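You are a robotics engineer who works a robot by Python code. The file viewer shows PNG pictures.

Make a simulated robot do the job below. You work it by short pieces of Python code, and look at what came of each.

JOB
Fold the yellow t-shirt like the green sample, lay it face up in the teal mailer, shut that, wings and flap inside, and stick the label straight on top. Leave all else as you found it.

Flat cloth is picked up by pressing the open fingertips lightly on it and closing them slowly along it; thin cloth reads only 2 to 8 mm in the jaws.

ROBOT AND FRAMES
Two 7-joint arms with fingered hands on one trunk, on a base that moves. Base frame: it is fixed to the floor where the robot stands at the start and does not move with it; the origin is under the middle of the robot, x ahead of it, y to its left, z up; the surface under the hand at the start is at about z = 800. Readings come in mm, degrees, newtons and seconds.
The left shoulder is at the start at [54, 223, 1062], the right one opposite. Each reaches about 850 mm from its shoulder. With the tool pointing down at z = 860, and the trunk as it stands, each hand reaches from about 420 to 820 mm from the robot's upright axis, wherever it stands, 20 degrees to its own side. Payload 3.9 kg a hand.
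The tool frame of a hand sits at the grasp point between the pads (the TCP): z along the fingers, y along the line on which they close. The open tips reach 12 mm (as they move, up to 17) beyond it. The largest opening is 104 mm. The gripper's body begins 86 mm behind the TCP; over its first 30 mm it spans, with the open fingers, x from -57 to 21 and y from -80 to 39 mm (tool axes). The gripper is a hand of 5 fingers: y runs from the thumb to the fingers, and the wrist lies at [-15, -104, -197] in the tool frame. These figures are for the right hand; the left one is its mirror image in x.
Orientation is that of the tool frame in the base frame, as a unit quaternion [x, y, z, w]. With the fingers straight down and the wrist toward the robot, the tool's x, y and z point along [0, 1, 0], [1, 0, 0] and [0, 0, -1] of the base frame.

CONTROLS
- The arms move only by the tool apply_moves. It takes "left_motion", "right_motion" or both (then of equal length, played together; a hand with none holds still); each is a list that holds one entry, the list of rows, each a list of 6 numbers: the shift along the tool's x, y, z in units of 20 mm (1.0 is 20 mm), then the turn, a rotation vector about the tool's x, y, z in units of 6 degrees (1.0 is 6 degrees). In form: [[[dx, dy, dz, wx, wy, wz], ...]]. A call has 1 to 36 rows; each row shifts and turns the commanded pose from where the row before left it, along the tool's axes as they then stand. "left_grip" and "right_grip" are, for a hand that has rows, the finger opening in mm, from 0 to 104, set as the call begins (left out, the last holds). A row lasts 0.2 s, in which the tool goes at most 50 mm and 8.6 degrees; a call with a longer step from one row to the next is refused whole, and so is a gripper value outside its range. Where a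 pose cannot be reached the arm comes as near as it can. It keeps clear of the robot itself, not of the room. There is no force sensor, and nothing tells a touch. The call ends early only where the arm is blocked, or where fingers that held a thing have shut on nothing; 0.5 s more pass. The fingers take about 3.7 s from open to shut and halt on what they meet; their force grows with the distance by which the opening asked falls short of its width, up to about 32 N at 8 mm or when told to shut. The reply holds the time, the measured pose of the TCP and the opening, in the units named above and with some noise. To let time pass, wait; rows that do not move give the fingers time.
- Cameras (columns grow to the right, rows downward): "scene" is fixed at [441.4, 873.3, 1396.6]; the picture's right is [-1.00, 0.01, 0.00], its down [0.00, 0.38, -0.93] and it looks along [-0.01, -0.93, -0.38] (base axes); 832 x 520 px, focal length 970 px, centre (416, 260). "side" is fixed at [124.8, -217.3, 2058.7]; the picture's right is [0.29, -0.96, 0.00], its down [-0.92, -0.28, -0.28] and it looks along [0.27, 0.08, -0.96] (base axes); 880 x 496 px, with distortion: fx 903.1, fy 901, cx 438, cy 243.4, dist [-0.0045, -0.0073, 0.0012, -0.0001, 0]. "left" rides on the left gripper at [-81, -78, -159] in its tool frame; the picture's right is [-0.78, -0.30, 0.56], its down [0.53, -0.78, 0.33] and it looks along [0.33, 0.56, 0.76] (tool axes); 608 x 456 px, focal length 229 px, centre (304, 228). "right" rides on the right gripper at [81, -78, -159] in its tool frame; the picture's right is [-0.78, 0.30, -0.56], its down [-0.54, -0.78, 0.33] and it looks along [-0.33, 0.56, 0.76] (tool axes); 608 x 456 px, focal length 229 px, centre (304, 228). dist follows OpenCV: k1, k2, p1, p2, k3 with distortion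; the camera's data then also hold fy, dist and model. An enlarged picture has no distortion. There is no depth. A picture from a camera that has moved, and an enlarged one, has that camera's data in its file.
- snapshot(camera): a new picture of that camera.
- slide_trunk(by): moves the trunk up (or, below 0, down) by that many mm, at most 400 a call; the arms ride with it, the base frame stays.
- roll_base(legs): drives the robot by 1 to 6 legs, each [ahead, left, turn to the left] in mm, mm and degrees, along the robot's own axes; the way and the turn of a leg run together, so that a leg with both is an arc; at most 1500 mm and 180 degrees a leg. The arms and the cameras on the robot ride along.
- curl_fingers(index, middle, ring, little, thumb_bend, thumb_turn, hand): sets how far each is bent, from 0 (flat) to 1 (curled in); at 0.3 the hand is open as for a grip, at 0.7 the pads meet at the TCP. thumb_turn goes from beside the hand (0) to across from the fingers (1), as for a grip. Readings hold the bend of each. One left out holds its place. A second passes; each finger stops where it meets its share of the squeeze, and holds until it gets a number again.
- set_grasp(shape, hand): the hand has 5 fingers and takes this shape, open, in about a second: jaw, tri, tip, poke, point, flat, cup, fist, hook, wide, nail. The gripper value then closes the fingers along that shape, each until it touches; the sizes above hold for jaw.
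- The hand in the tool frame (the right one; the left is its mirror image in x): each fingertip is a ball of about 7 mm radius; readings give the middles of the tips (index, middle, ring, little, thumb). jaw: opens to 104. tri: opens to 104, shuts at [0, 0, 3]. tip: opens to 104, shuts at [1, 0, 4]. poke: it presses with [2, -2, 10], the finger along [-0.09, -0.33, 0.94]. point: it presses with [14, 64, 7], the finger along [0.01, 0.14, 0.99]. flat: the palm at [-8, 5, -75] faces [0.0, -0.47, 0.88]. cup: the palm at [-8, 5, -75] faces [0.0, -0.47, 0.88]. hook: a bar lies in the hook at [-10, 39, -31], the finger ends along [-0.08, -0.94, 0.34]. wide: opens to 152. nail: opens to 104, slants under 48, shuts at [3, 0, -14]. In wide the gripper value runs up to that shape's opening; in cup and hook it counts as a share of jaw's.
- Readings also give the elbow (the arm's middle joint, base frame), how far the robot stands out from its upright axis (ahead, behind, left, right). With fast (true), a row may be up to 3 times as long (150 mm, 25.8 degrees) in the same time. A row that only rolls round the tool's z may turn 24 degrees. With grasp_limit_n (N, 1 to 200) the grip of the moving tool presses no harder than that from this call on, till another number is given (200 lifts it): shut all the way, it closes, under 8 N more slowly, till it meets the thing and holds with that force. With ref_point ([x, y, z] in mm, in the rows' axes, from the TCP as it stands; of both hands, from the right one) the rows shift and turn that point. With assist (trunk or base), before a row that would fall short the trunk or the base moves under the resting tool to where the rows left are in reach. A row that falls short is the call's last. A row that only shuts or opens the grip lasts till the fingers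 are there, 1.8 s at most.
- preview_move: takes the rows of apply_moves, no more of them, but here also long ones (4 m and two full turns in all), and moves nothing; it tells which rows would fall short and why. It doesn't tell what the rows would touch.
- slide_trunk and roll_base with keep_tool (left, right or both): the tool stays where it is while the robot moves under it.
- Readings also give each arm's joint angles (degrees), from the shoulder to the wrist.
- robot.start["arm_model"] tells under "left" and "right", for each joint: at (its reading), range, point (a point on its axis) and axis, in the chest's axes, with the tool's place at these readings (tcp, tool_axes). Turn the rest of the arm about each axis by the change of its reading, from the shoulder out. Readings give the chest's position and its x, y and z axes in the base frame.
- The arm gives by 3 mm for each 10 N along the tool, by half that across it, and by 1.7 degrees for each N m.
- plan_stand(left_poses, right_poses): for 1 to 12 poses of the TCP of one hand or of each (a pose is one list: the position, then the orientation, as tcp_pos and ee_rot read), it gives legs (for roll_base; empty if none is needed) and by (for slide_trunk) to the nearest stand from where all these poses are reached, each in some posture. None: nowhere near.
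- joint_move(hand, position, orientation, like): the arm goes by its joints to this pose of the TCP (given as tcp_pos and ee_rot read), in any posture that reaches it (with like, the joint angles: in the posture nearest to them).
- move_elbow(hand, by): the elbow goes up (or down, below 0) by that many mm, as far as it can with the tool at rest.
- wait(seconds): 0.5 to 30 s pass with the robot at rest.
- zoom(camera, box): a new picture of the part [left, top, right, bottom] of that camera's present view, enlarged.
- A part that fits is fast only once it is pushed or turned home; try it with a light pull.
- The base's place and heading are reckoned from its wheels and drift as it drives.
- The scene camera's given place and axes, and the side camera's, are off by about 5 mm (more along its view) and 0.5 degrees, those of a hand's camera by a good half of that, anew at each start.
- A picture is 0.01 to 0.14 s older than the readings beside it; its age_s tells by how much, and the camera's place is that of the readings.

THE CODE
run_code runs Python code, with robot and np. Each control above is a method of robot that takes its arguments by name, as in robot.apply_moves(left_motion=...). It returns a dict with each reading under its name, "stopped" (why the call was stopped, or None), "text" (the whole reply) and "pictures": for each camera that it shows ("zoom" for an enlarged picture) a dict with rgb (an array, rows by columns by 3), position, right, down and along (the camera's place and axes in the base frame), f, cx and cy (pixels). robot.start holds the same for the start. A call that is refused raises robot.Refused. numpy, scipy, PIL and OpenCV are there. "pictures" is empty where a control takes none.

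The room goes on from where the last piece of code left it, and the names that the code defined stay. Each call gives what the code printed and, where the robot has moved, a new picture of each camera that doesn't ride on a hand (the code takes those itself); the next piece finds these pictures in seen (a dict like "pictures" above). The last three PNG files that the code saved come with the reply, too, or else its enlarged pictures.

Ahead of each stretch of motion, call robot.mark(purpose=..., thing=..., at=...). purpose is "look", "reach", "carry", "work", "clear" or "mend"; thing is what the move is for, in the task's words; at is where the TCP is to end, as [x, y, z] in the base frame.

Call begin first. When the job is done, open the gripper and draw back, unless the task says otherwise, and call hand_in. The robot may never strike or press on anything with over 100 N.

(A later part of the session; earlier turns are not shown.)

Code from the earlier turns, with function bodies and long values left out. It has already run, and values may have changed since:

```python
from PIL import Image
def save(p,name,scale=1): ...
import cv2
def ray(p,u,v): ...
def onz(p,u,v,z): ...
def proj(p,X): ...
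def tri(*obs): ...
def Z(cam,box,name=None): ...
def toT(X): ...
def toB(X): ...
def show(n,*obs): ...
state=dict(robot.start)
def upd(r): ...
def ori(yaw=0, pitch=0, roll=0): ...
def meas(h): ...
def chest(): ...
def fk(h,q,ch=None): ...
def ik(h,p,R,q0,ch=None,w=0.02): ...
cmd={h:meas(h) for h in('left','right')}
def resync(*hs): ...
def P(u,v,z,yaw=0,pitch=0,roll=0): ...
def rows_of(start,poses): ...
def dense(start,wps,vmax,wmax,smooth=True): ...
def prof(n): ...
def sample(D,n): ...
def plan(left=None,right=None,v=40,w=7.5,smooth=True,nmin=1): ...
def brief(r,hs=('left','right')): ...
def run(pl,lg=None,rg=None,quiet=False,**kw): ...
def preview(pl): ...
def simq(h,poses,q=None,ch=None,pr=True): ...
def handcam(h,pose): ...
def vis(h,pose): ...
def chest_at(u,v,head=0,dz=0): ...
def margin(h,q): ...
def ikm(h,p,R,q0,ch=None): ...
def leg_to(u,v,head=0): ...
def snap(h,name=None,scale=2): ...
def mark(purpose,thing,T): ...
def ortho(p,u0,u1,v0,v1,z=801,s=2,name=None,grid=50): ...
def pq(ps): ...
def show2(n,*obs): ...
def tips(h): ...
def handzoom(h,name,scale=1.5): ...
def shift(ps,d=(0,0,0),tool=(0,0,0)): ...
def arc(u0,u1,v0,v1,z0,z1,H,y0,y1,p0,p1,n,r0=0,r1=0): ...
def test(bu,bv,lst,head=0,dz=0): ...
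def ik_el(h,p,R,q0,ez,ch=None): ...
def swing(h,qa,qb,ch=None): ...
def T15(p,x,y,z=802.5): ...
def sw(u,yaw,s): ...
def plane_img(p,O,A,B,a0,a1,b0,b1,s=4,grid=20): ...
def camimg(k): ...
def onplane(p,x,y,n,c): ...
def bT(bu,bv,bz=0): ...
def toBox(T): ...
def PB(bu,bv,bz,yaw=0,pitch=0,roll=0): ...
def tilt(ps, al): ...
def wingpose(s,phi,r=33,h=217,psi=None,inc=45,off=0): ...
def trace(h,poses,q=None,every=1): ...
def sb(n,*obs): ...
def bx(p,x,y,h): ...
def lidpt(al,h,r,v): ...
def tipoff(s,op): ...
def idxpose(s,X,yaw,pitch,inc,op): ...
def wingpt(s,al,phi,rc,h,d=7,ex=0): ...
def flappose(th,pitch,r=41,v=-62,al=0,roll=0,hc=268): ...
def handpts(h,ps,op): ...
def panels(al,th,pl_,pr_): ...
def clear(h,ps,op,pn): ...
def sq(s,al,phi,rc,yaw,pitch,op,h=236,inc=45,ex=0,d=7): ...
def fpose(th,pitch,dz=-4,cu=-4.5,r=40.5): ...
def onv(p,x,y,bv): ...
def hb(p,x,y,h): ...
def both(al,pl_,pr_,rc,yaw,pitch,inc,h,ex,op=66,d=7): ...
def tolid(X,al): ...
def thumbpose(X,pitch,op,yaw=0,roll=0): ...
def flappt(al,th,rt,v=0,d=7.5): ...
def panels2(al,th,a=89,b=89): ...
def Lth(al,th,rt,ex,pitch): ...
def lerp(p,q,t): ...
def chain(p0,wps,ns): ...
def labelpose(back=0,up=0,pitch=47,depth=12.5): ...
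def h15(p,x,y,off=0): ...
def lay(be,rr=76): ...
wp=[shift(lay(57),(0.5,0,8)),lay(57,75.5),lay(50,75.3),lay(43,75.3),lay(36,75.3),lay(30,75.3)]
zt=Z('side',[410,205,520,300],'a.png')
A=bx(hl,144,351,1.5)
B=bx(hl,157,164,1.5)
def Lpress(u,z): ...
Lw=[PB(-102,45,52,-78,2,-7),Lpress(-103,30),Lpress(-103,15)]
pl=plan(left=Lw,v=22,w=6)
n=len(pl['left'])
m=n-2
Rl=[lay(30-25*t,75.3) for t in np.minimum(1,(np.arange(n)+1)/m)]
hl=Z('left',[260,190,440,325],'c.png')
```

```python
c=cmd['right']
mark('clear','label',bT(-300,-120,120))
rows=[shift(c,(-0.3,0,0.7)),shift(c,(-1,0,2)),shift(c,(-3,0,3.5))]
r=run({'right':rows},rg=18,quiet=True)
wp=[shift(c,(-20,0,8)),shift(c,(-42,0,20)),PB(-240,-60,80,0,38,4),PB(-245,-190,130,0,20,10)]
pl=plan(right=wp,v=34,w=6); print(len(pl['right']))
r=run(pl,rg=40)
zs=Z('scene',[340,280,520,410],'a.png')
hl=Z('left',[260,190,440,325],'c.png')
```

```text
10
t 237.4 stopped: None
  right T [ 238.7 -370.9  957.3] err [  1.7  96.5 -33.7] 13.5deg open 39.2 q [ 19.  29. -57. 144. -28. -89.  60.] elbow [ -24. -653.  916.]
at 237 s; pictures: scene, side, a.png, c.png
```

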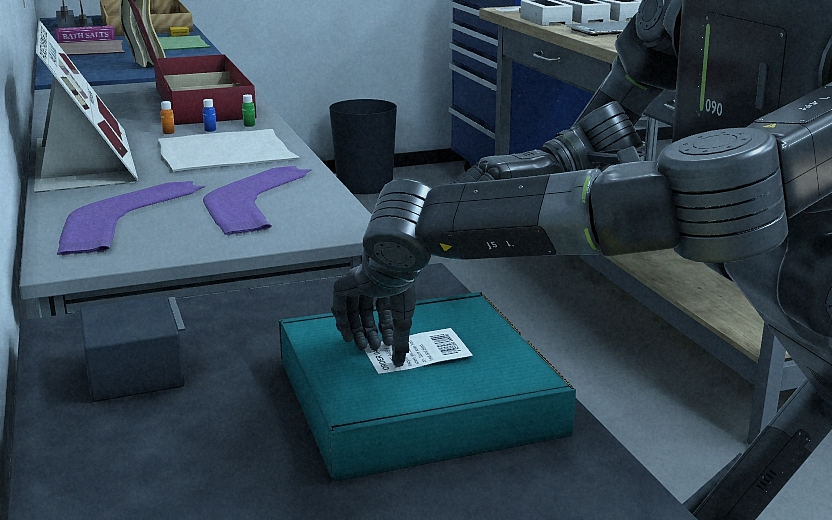

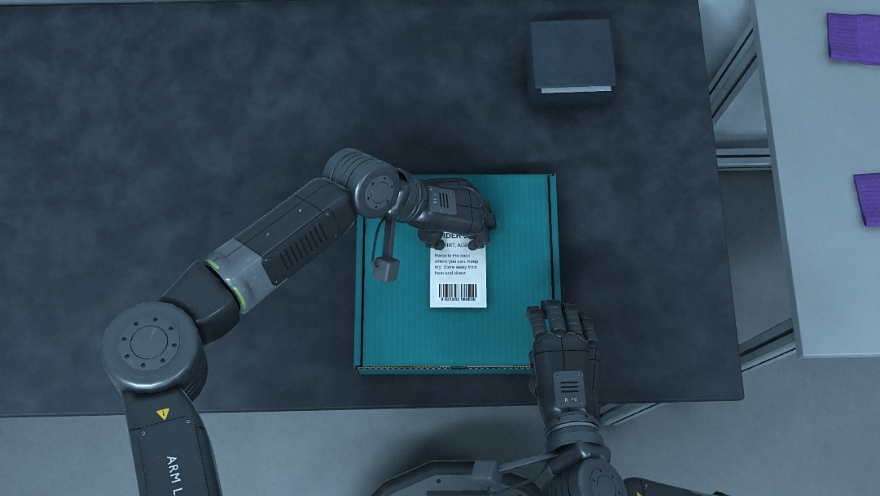

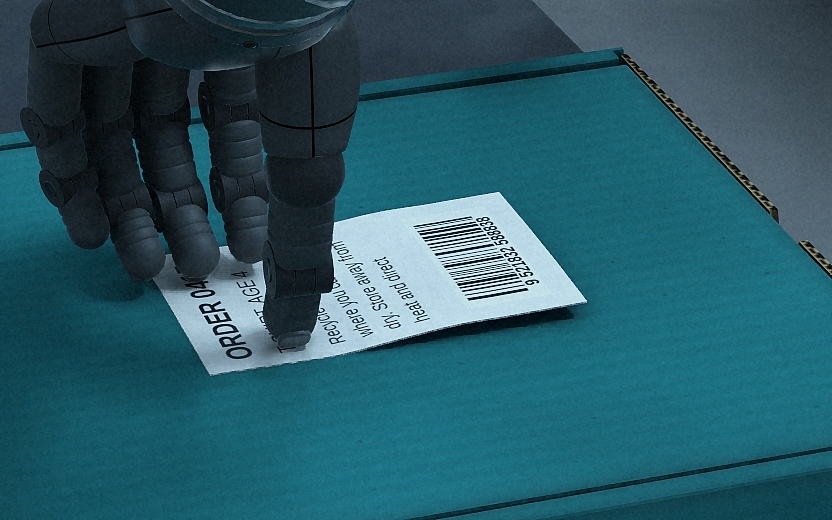

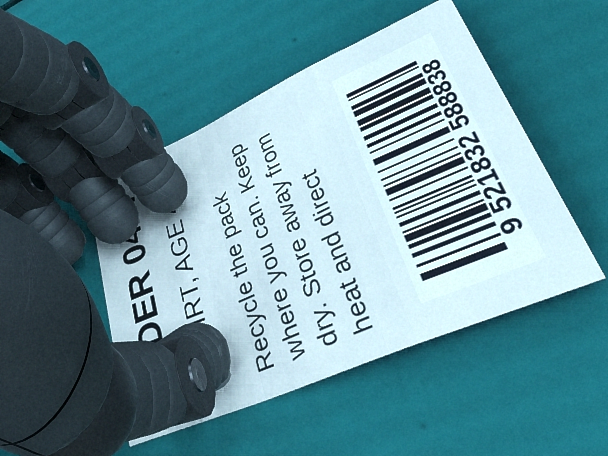

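```python
print(r['text'][:500])
Lc=cmd['left']; resync(); 
print(toBox(toT(cmd['left'][0])).round(1),toBox(toT(Lc[0])).round(1),toBox(toT(cmd['right'][0])).round(1))
cmd['left']=Lc
def hop(u0,u1):
    return [Lpress(u0,18),Lpress(u0+(u1-u0)*0.2,27),Lpress(u0+(u1-u0)*0.65,31),Lpress(u1,26),Lpress(u1,17),Lpress(u1,11.5),Lpress(u1,9),Lpress(u1,9)]
rows=hop(-103,-143)
trace('left',rows+hop(-143,-181),every=4)
mark('work','label',toT(rows[-1][0]))
r=run({'left':rows})
print([toBox(toT(t)).round(1) for t in tips('left')])
zs=Z('scene',[340,280,520,410],'a.png')
hl=Z('left',[240,190,440,340],'c.png')
```

```text
clock: 237.4
left_tcp_pos: [453.6, -144.9, 873.8]
left_ee_rot: [0.98, 0.193, -0.029, 0.027]
left_opening: 30.1
left_shape: jaw
left_bend: [0.58, 0.58, 0.58, 0.58, 0.58, 1.0]
left_fingertips: [[-5.5, 22.2, 4.5], [11.7, 22.0, 3.6], [27.9, 22.9, 1.7], [43.5, 25.0, -12.3], [0.3, -23.2, 3.0]]
left_joint angles: [81.8, 22.0, -97.1, 67.8, 119.5, -50.8, -52.5]
left_elbow: [172.0, 98.0, 1137.0]
right_tcp_pos: [342.6, -277.8, 957.3]
right_ee_rot: [0.563, 0.775, 0.254, 0.131]
right_opening: 39.2
right_shap
[-102.7    2.9   12.8] [-103.    2.    9.] [-246.5  -93.5   96.3]
  l 0 [-103.    2.   18.] [ 82.  22. -97.  68. 120. -51. -52.] e0 wrist [-86. 117. 209.] elb [-305.  315.  278.]
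  l 4 [-143.    2.   17.] [  83.   27. -100.   80.  116.  -46.  -45.] e0 wrist [-126.  117.  208.] elb [-315.  342.  285.]
  l 8 [-143.    2.   18.] [  84.   27. -100.   80.  116.  -46.  -45.] e0 wrist [-126.  117.  209.] elb [-315.  342.  286.]
  l 12 [-181.    2.   17.] [  85.   30. -103.   91.  112.  -41.  -37.] e0 wrist [-164.  117.  208.] elb [-323.  361.  294.]
  l 15 [-181.    2.    9.] [  84.   30. -103.   90.  111.  -40.  -38.] e0 wrist [-164.  117.  200.] elb [-323.  359.  290.]
t 239.4 stopped: None
  left T [ 346.1 -277.5  873.4] err [0.8 1.4 3.4] 0.2deg open 30.6 q [  84.   27. -101.   80.  116.  -45.  -45.] elbow [ 186.   66. 1147.]
[array([-145.6,  -19.4,    9.2]), array([-128.5,  -17.4,    8.9]), array([-112.2,  -16.6,    9.8]), array([-95.7, -16.4,  22.8]), array([-144.3,   27.8,    8. ])]
at 239 s; pictures: scene, side, a.png, c.png
```

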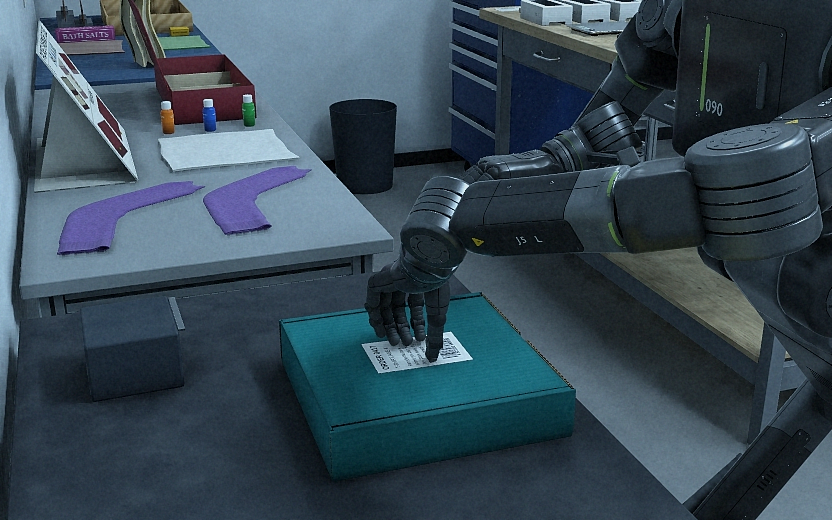

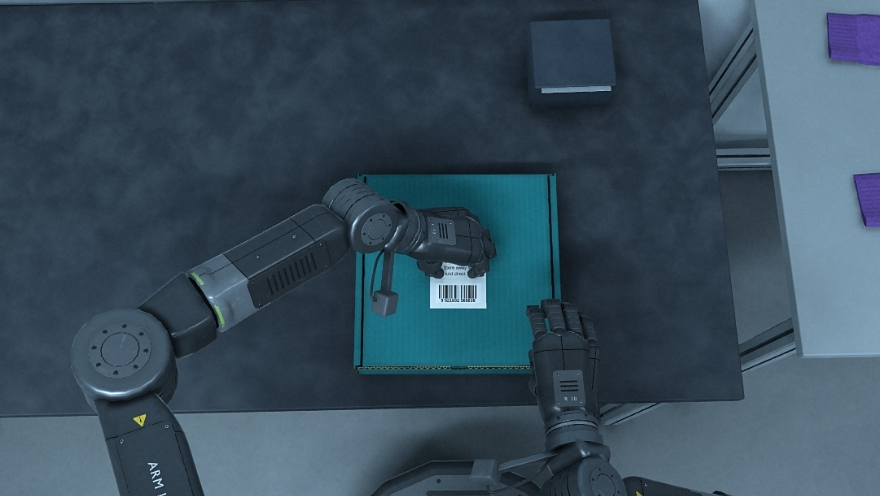

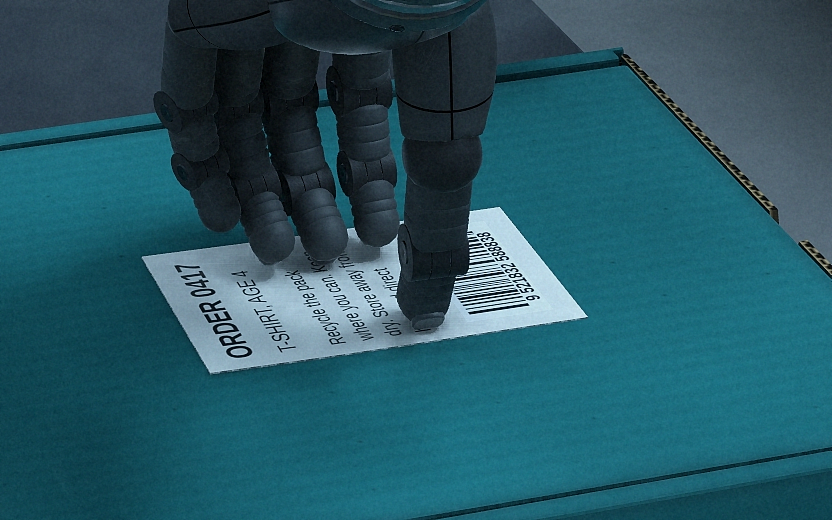

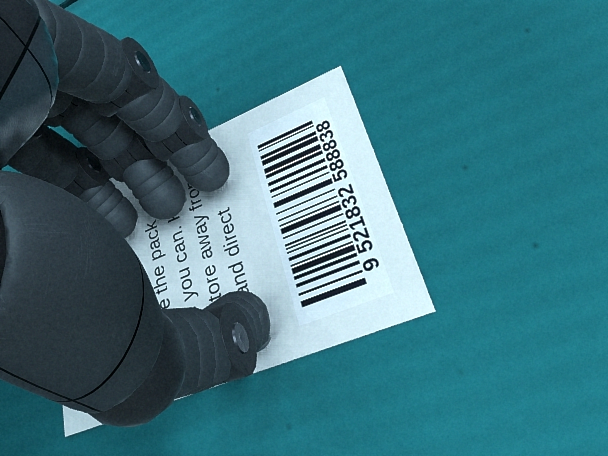

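```python
rows=hop(-143,-180)
mark('work','label',toT(rows[-1][0]))
r=run({'left':rows})
print([toBox(toT(t)).round(1) for t in tips('left')])
zs=Z('scene',[340,280,520,410],'a.png')
Lw=[Lpress(-180,45),PB(-185,110,110,-60,2,-8),PB(-200,250,140,-35,4,-12)]
Rw=[PB(-215,-170,120,2,22,6),PB(-190,-265,140,8,8,12)]
pl=plan(left=Lw,right=Rw,v=40,w=7); print(len(pl['left'])); preview(pl)
```

```text
t 241.1 stopped: None
  left T [ 309.2 -276.2  873.1] err [0.8 1.4 3.1] 0.1deg open 30.8 q [  86.   30. -104.   91.  112.  -40.  -38.] elbow [ 179.   85. 1156.]
[array([-182.6,  -19.4,    9. ]), array([-165.5,  -17.4,    8.7]), array([-149.2,  -16.5,    9.5]), array([-132.6,  -16.3,   22.5]), array([-182.1,   27. ,    8.3])]
10
right hand would fall short: row 1, 2, 3, 4, 5, 6, 7, 8, 9, 10 (row 1: joint 4 at its end (1 is at the shoulder); short by 5.0 mm and 1.0 degrees; another posture of the arm reaches the last pose; with assist the robot looks for a place from which the rows are in reach)
left fingertips at the last pose, as now bent (base frame): [[309.0, 53.0, 1000.0], [314.0, 68.0, 996.0], [321.0, 84.0, 996.0], [328.0, 100.0, 1005.0], [268.0, 73.0, 996.0]]
right fingertips at the last pose, as now bent (base frame): [[467.0, -409.0, 1002.0], [474.0, -424.0, 998.0], [482.0, -440.0, 999.0], [490.0, -454.0, 1008.0], [420.0, -437.0, 994.0]]
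at 241 s; pictures: scene, side, a.png
```

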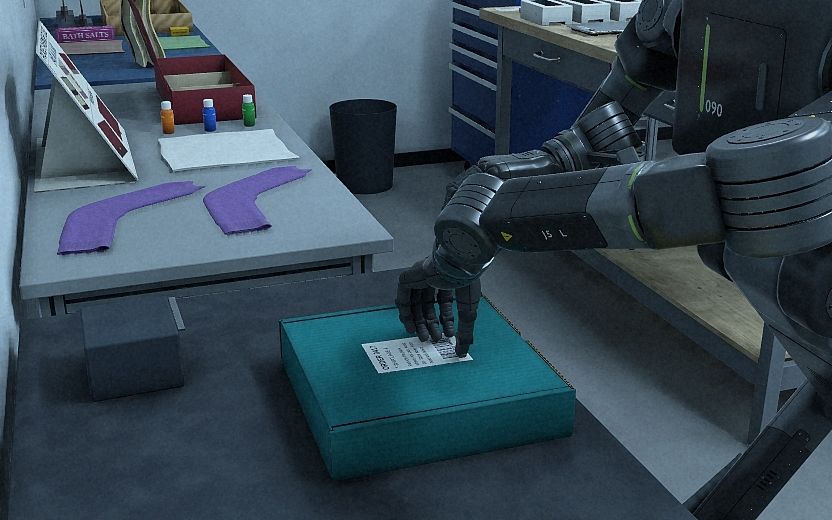

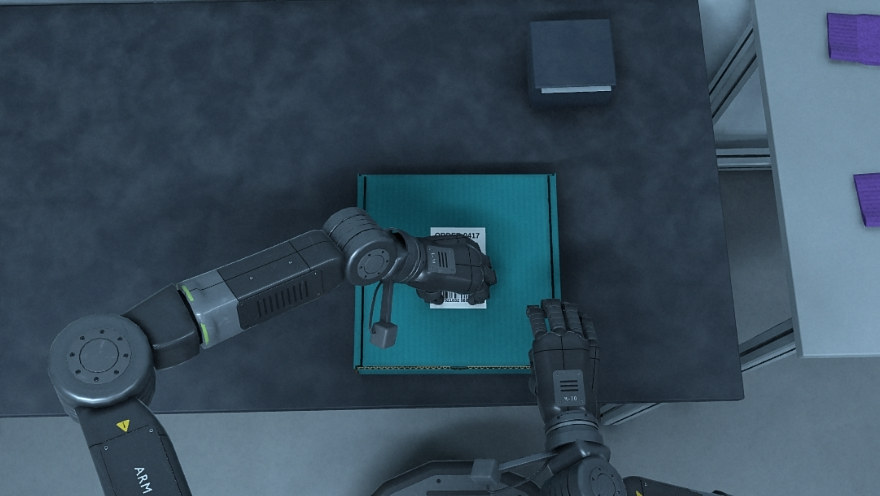

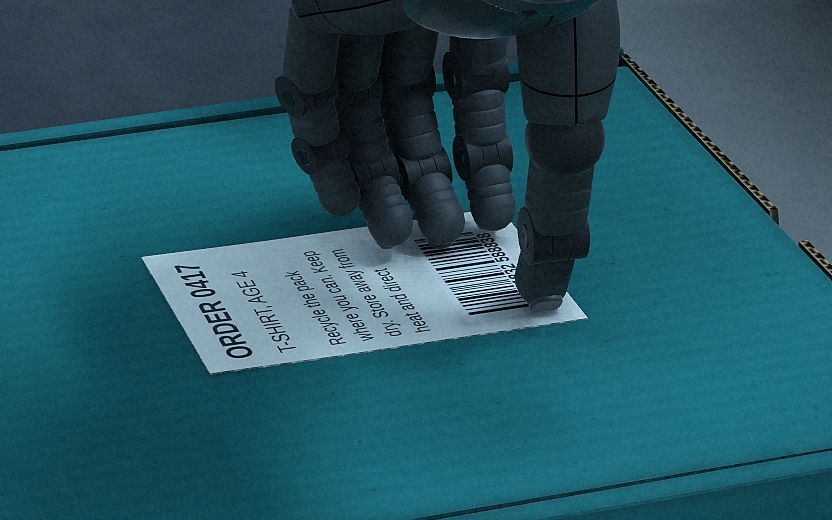

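```python
Rw=[PB(-200,-130,105,0,24,6),PB(-165,-200,130,3,14,10),PB(-150,-270,150,6,8,12)]
Lw=[Lpress(-180,45),PB(-180,110,110,-62,2,-8),PB(-175,260,150,-40,4,-12)]
pl=plan(left=Lw,right=Rw,v=40,w=7); print(len(pl['left']))
k={h+'_motion':[rows_of(cmd[h],pl[h])] for h in pl}
t=robot.preview_move(**k)['text']; print(t[:300])
if 'every row is in reach' in t:
    mark('clear','teal mailer',toT(Rw[-1][0]))
    r=run({h:pl[h][:2] for h in pl},quiet=True) if False else None
    r=run(pl,lg=None,rg=80)
    zs=Z('scene',[270,275,600,490],'a.png')
    zb=Z('side',[335,160,585,385],'b.png')
```

```text
11
every row is in reach
left fingertips at the last pose, as now bent (base frame): [[329.0, 68.0, 1010.0], [336.0, 83.0, 1006.0], [344.0, 98.0, 1006.0], [352.0, 114.0, 1015.0], [290.0, 91.0, 1006.0]]
right fingertips at the last pose, as now bent (base frame): [[507.0, -404.0, 1012.0], [514.0, -419.0
t 243.8 stopped: None
  left T [ 321.4  -17.9 1010.5] err [-0.5  2.1 -0.5] 0.3deg open 30.4 q [ 101.   73. -102.  105.  113.  -49.  -14.] elbow [   5.  246. 1210.]
  right T [ 329.1 -551.2 1010.7] err [-0.2 -0.7 -0.3] 0.2deg open 80.8 q [ 32.  56. -17. 121.  55. -76.  37.] elbow [ -13. -774. 1041.]
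at 244 s; pictures: scene, side, a.png, b.png
```

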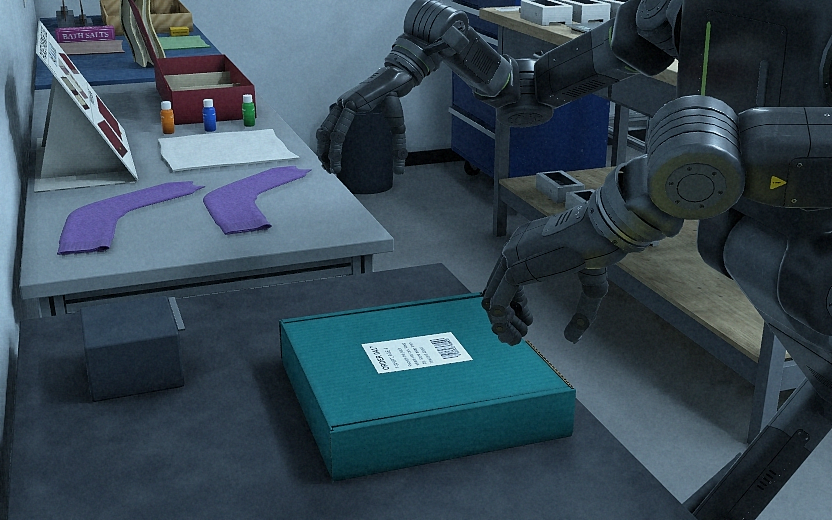

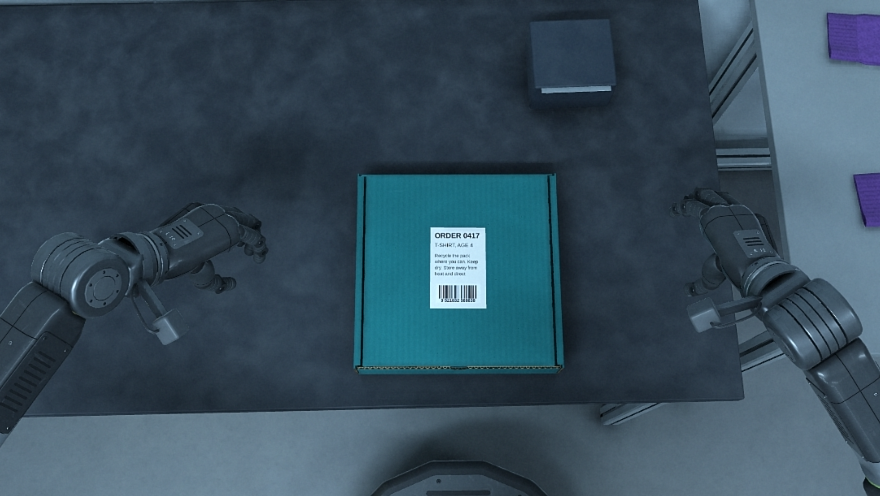

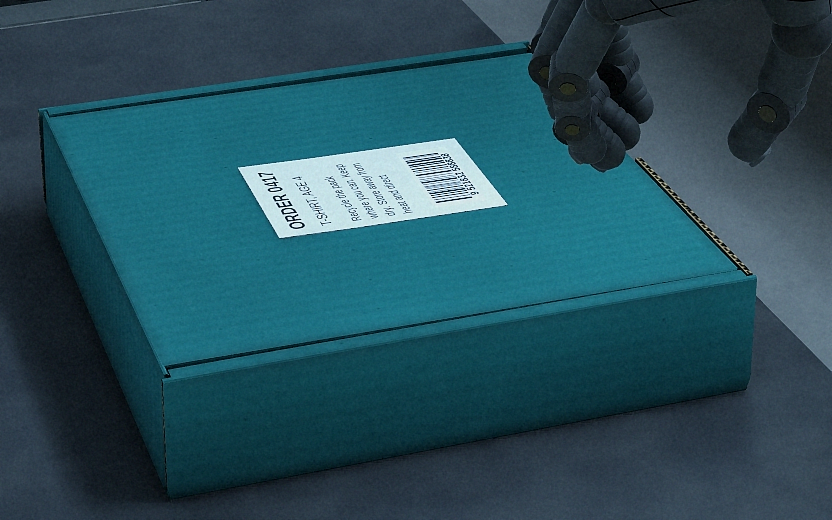

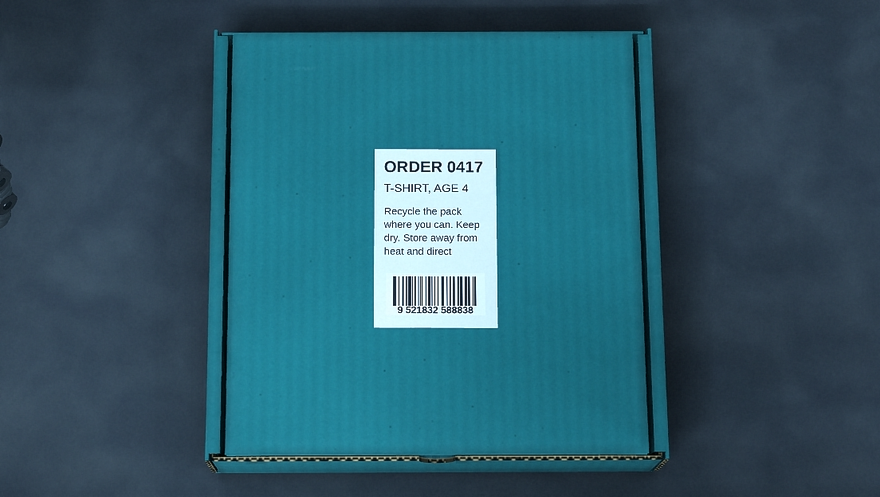

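```python
a0=Z('scene',[480,340,600,430])
mark('clear','teal mailer',toT(cmd['left'][0]))
r=run({'left':[cmd['left']]},lg=80,quiet=True)
r=upd(robot.wait(seconds=4))
a1=Z('scene',[480,340,600,430]); zb=Z('side',[335,160,585,385])
print('change',np.abs(cv2.GaussianBlur(a0['rgb'][250:],(9,9),0).astype(float)-cv2.GaussianBlur(a1['rgb'][250:],(9,9),0)).mean())
g_=zb['rgb'].astype(float); m=((g_[...,0]>150)&(g_[...,1]>170)).astype(np.uint8)
cn=max(cv2.findContours(m,cv2.RETR_EXTERNAL,cv2.CHAIN_APPROX_NONE)[0],key=cv2.contourArea)[:,0]
Pw=np.array([bx(zb,x+.5,y+.5,0.5)[:2] for x,y in cn],np.float32); print('label',cv2.minAreaRect(Pw))
m=((g_[...,1]-g_[...,0]>45)).astype(np.uint8); m[456:]=0; m=cv2.morphologyEx(m,cv2.MORPH_CLOSE,np.ones((15,15),np.uint8))
cn=max(cv2.findContours(m,cv2.RETR_EXTERNAL,cv2.CHAIN_APPROX_NONE)[0],key=cv2.contourArea)[:,0]
Pw=np.array([bx(zb,x+.5,y+.5,0)[:2] for x,y in cn],np.float32); print('mailer',cv2.minAreaRect(Pw))
print(state['left_opening'],state['right_opening'])
Z('scene',[350,320,490,385],'a.png'); save(a1,'b.png')
l=snap('left'); r_=snap('right')
Image.fromarray(np.hstack([l['rgb'],r_['rgb']])).resize((1824,684)).save('c.png')
```

```text
change 0.9907080959164293
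label ((-122.0012435913086, 2.836956024169922), (114.45259094238281, 76.0202407836914), 0.6875336170196533)
mailer ((-121.04718017578125, 3.1658935546875), (274.36181640625, 279.8551940917969), 1.0452576875686646)
81.0 80.8
at 249 s; pictures: scene, side, a.png, b.png, c.png
```

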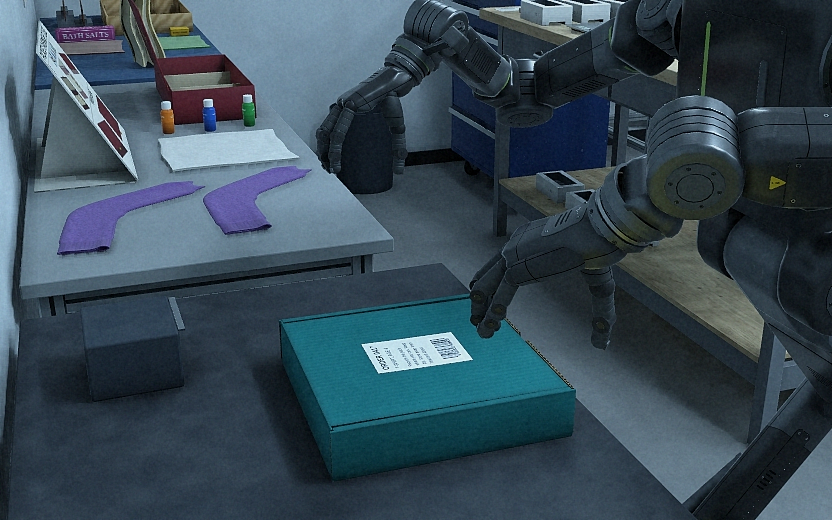

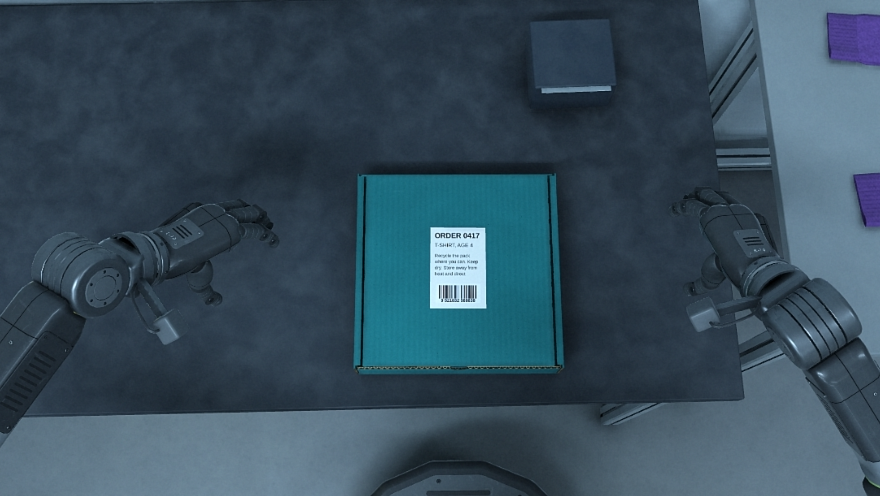

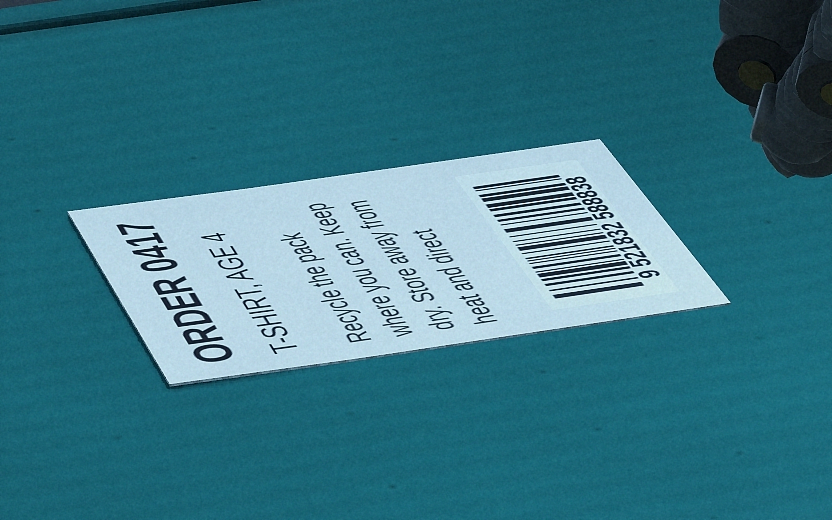

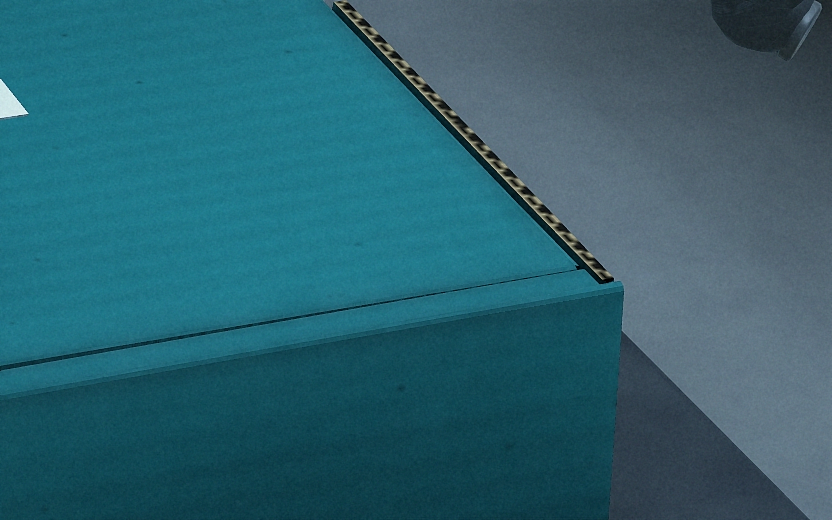

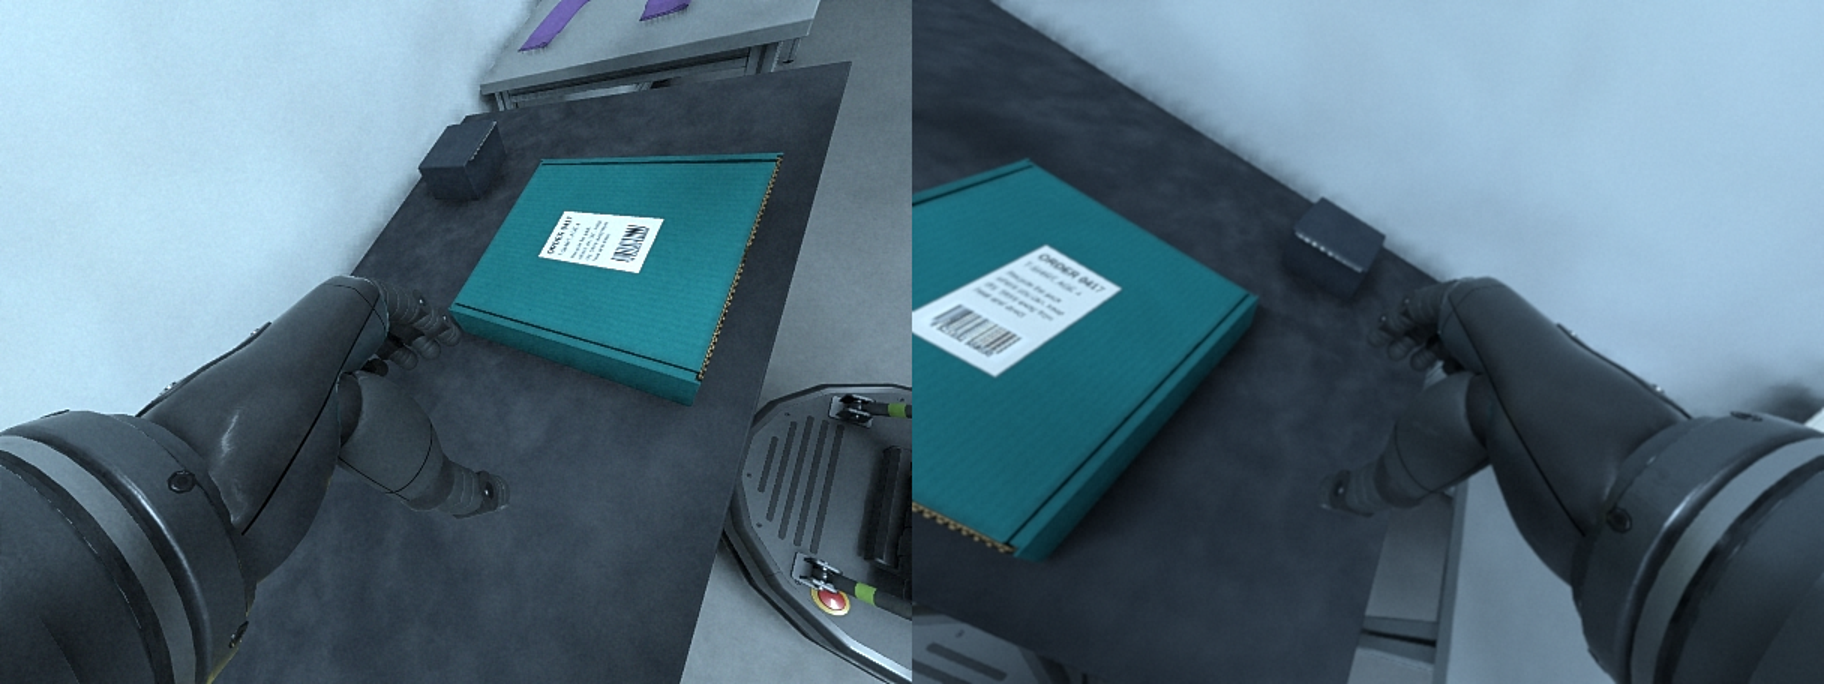

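Request:
hand_in()

```text
Handed in.
```

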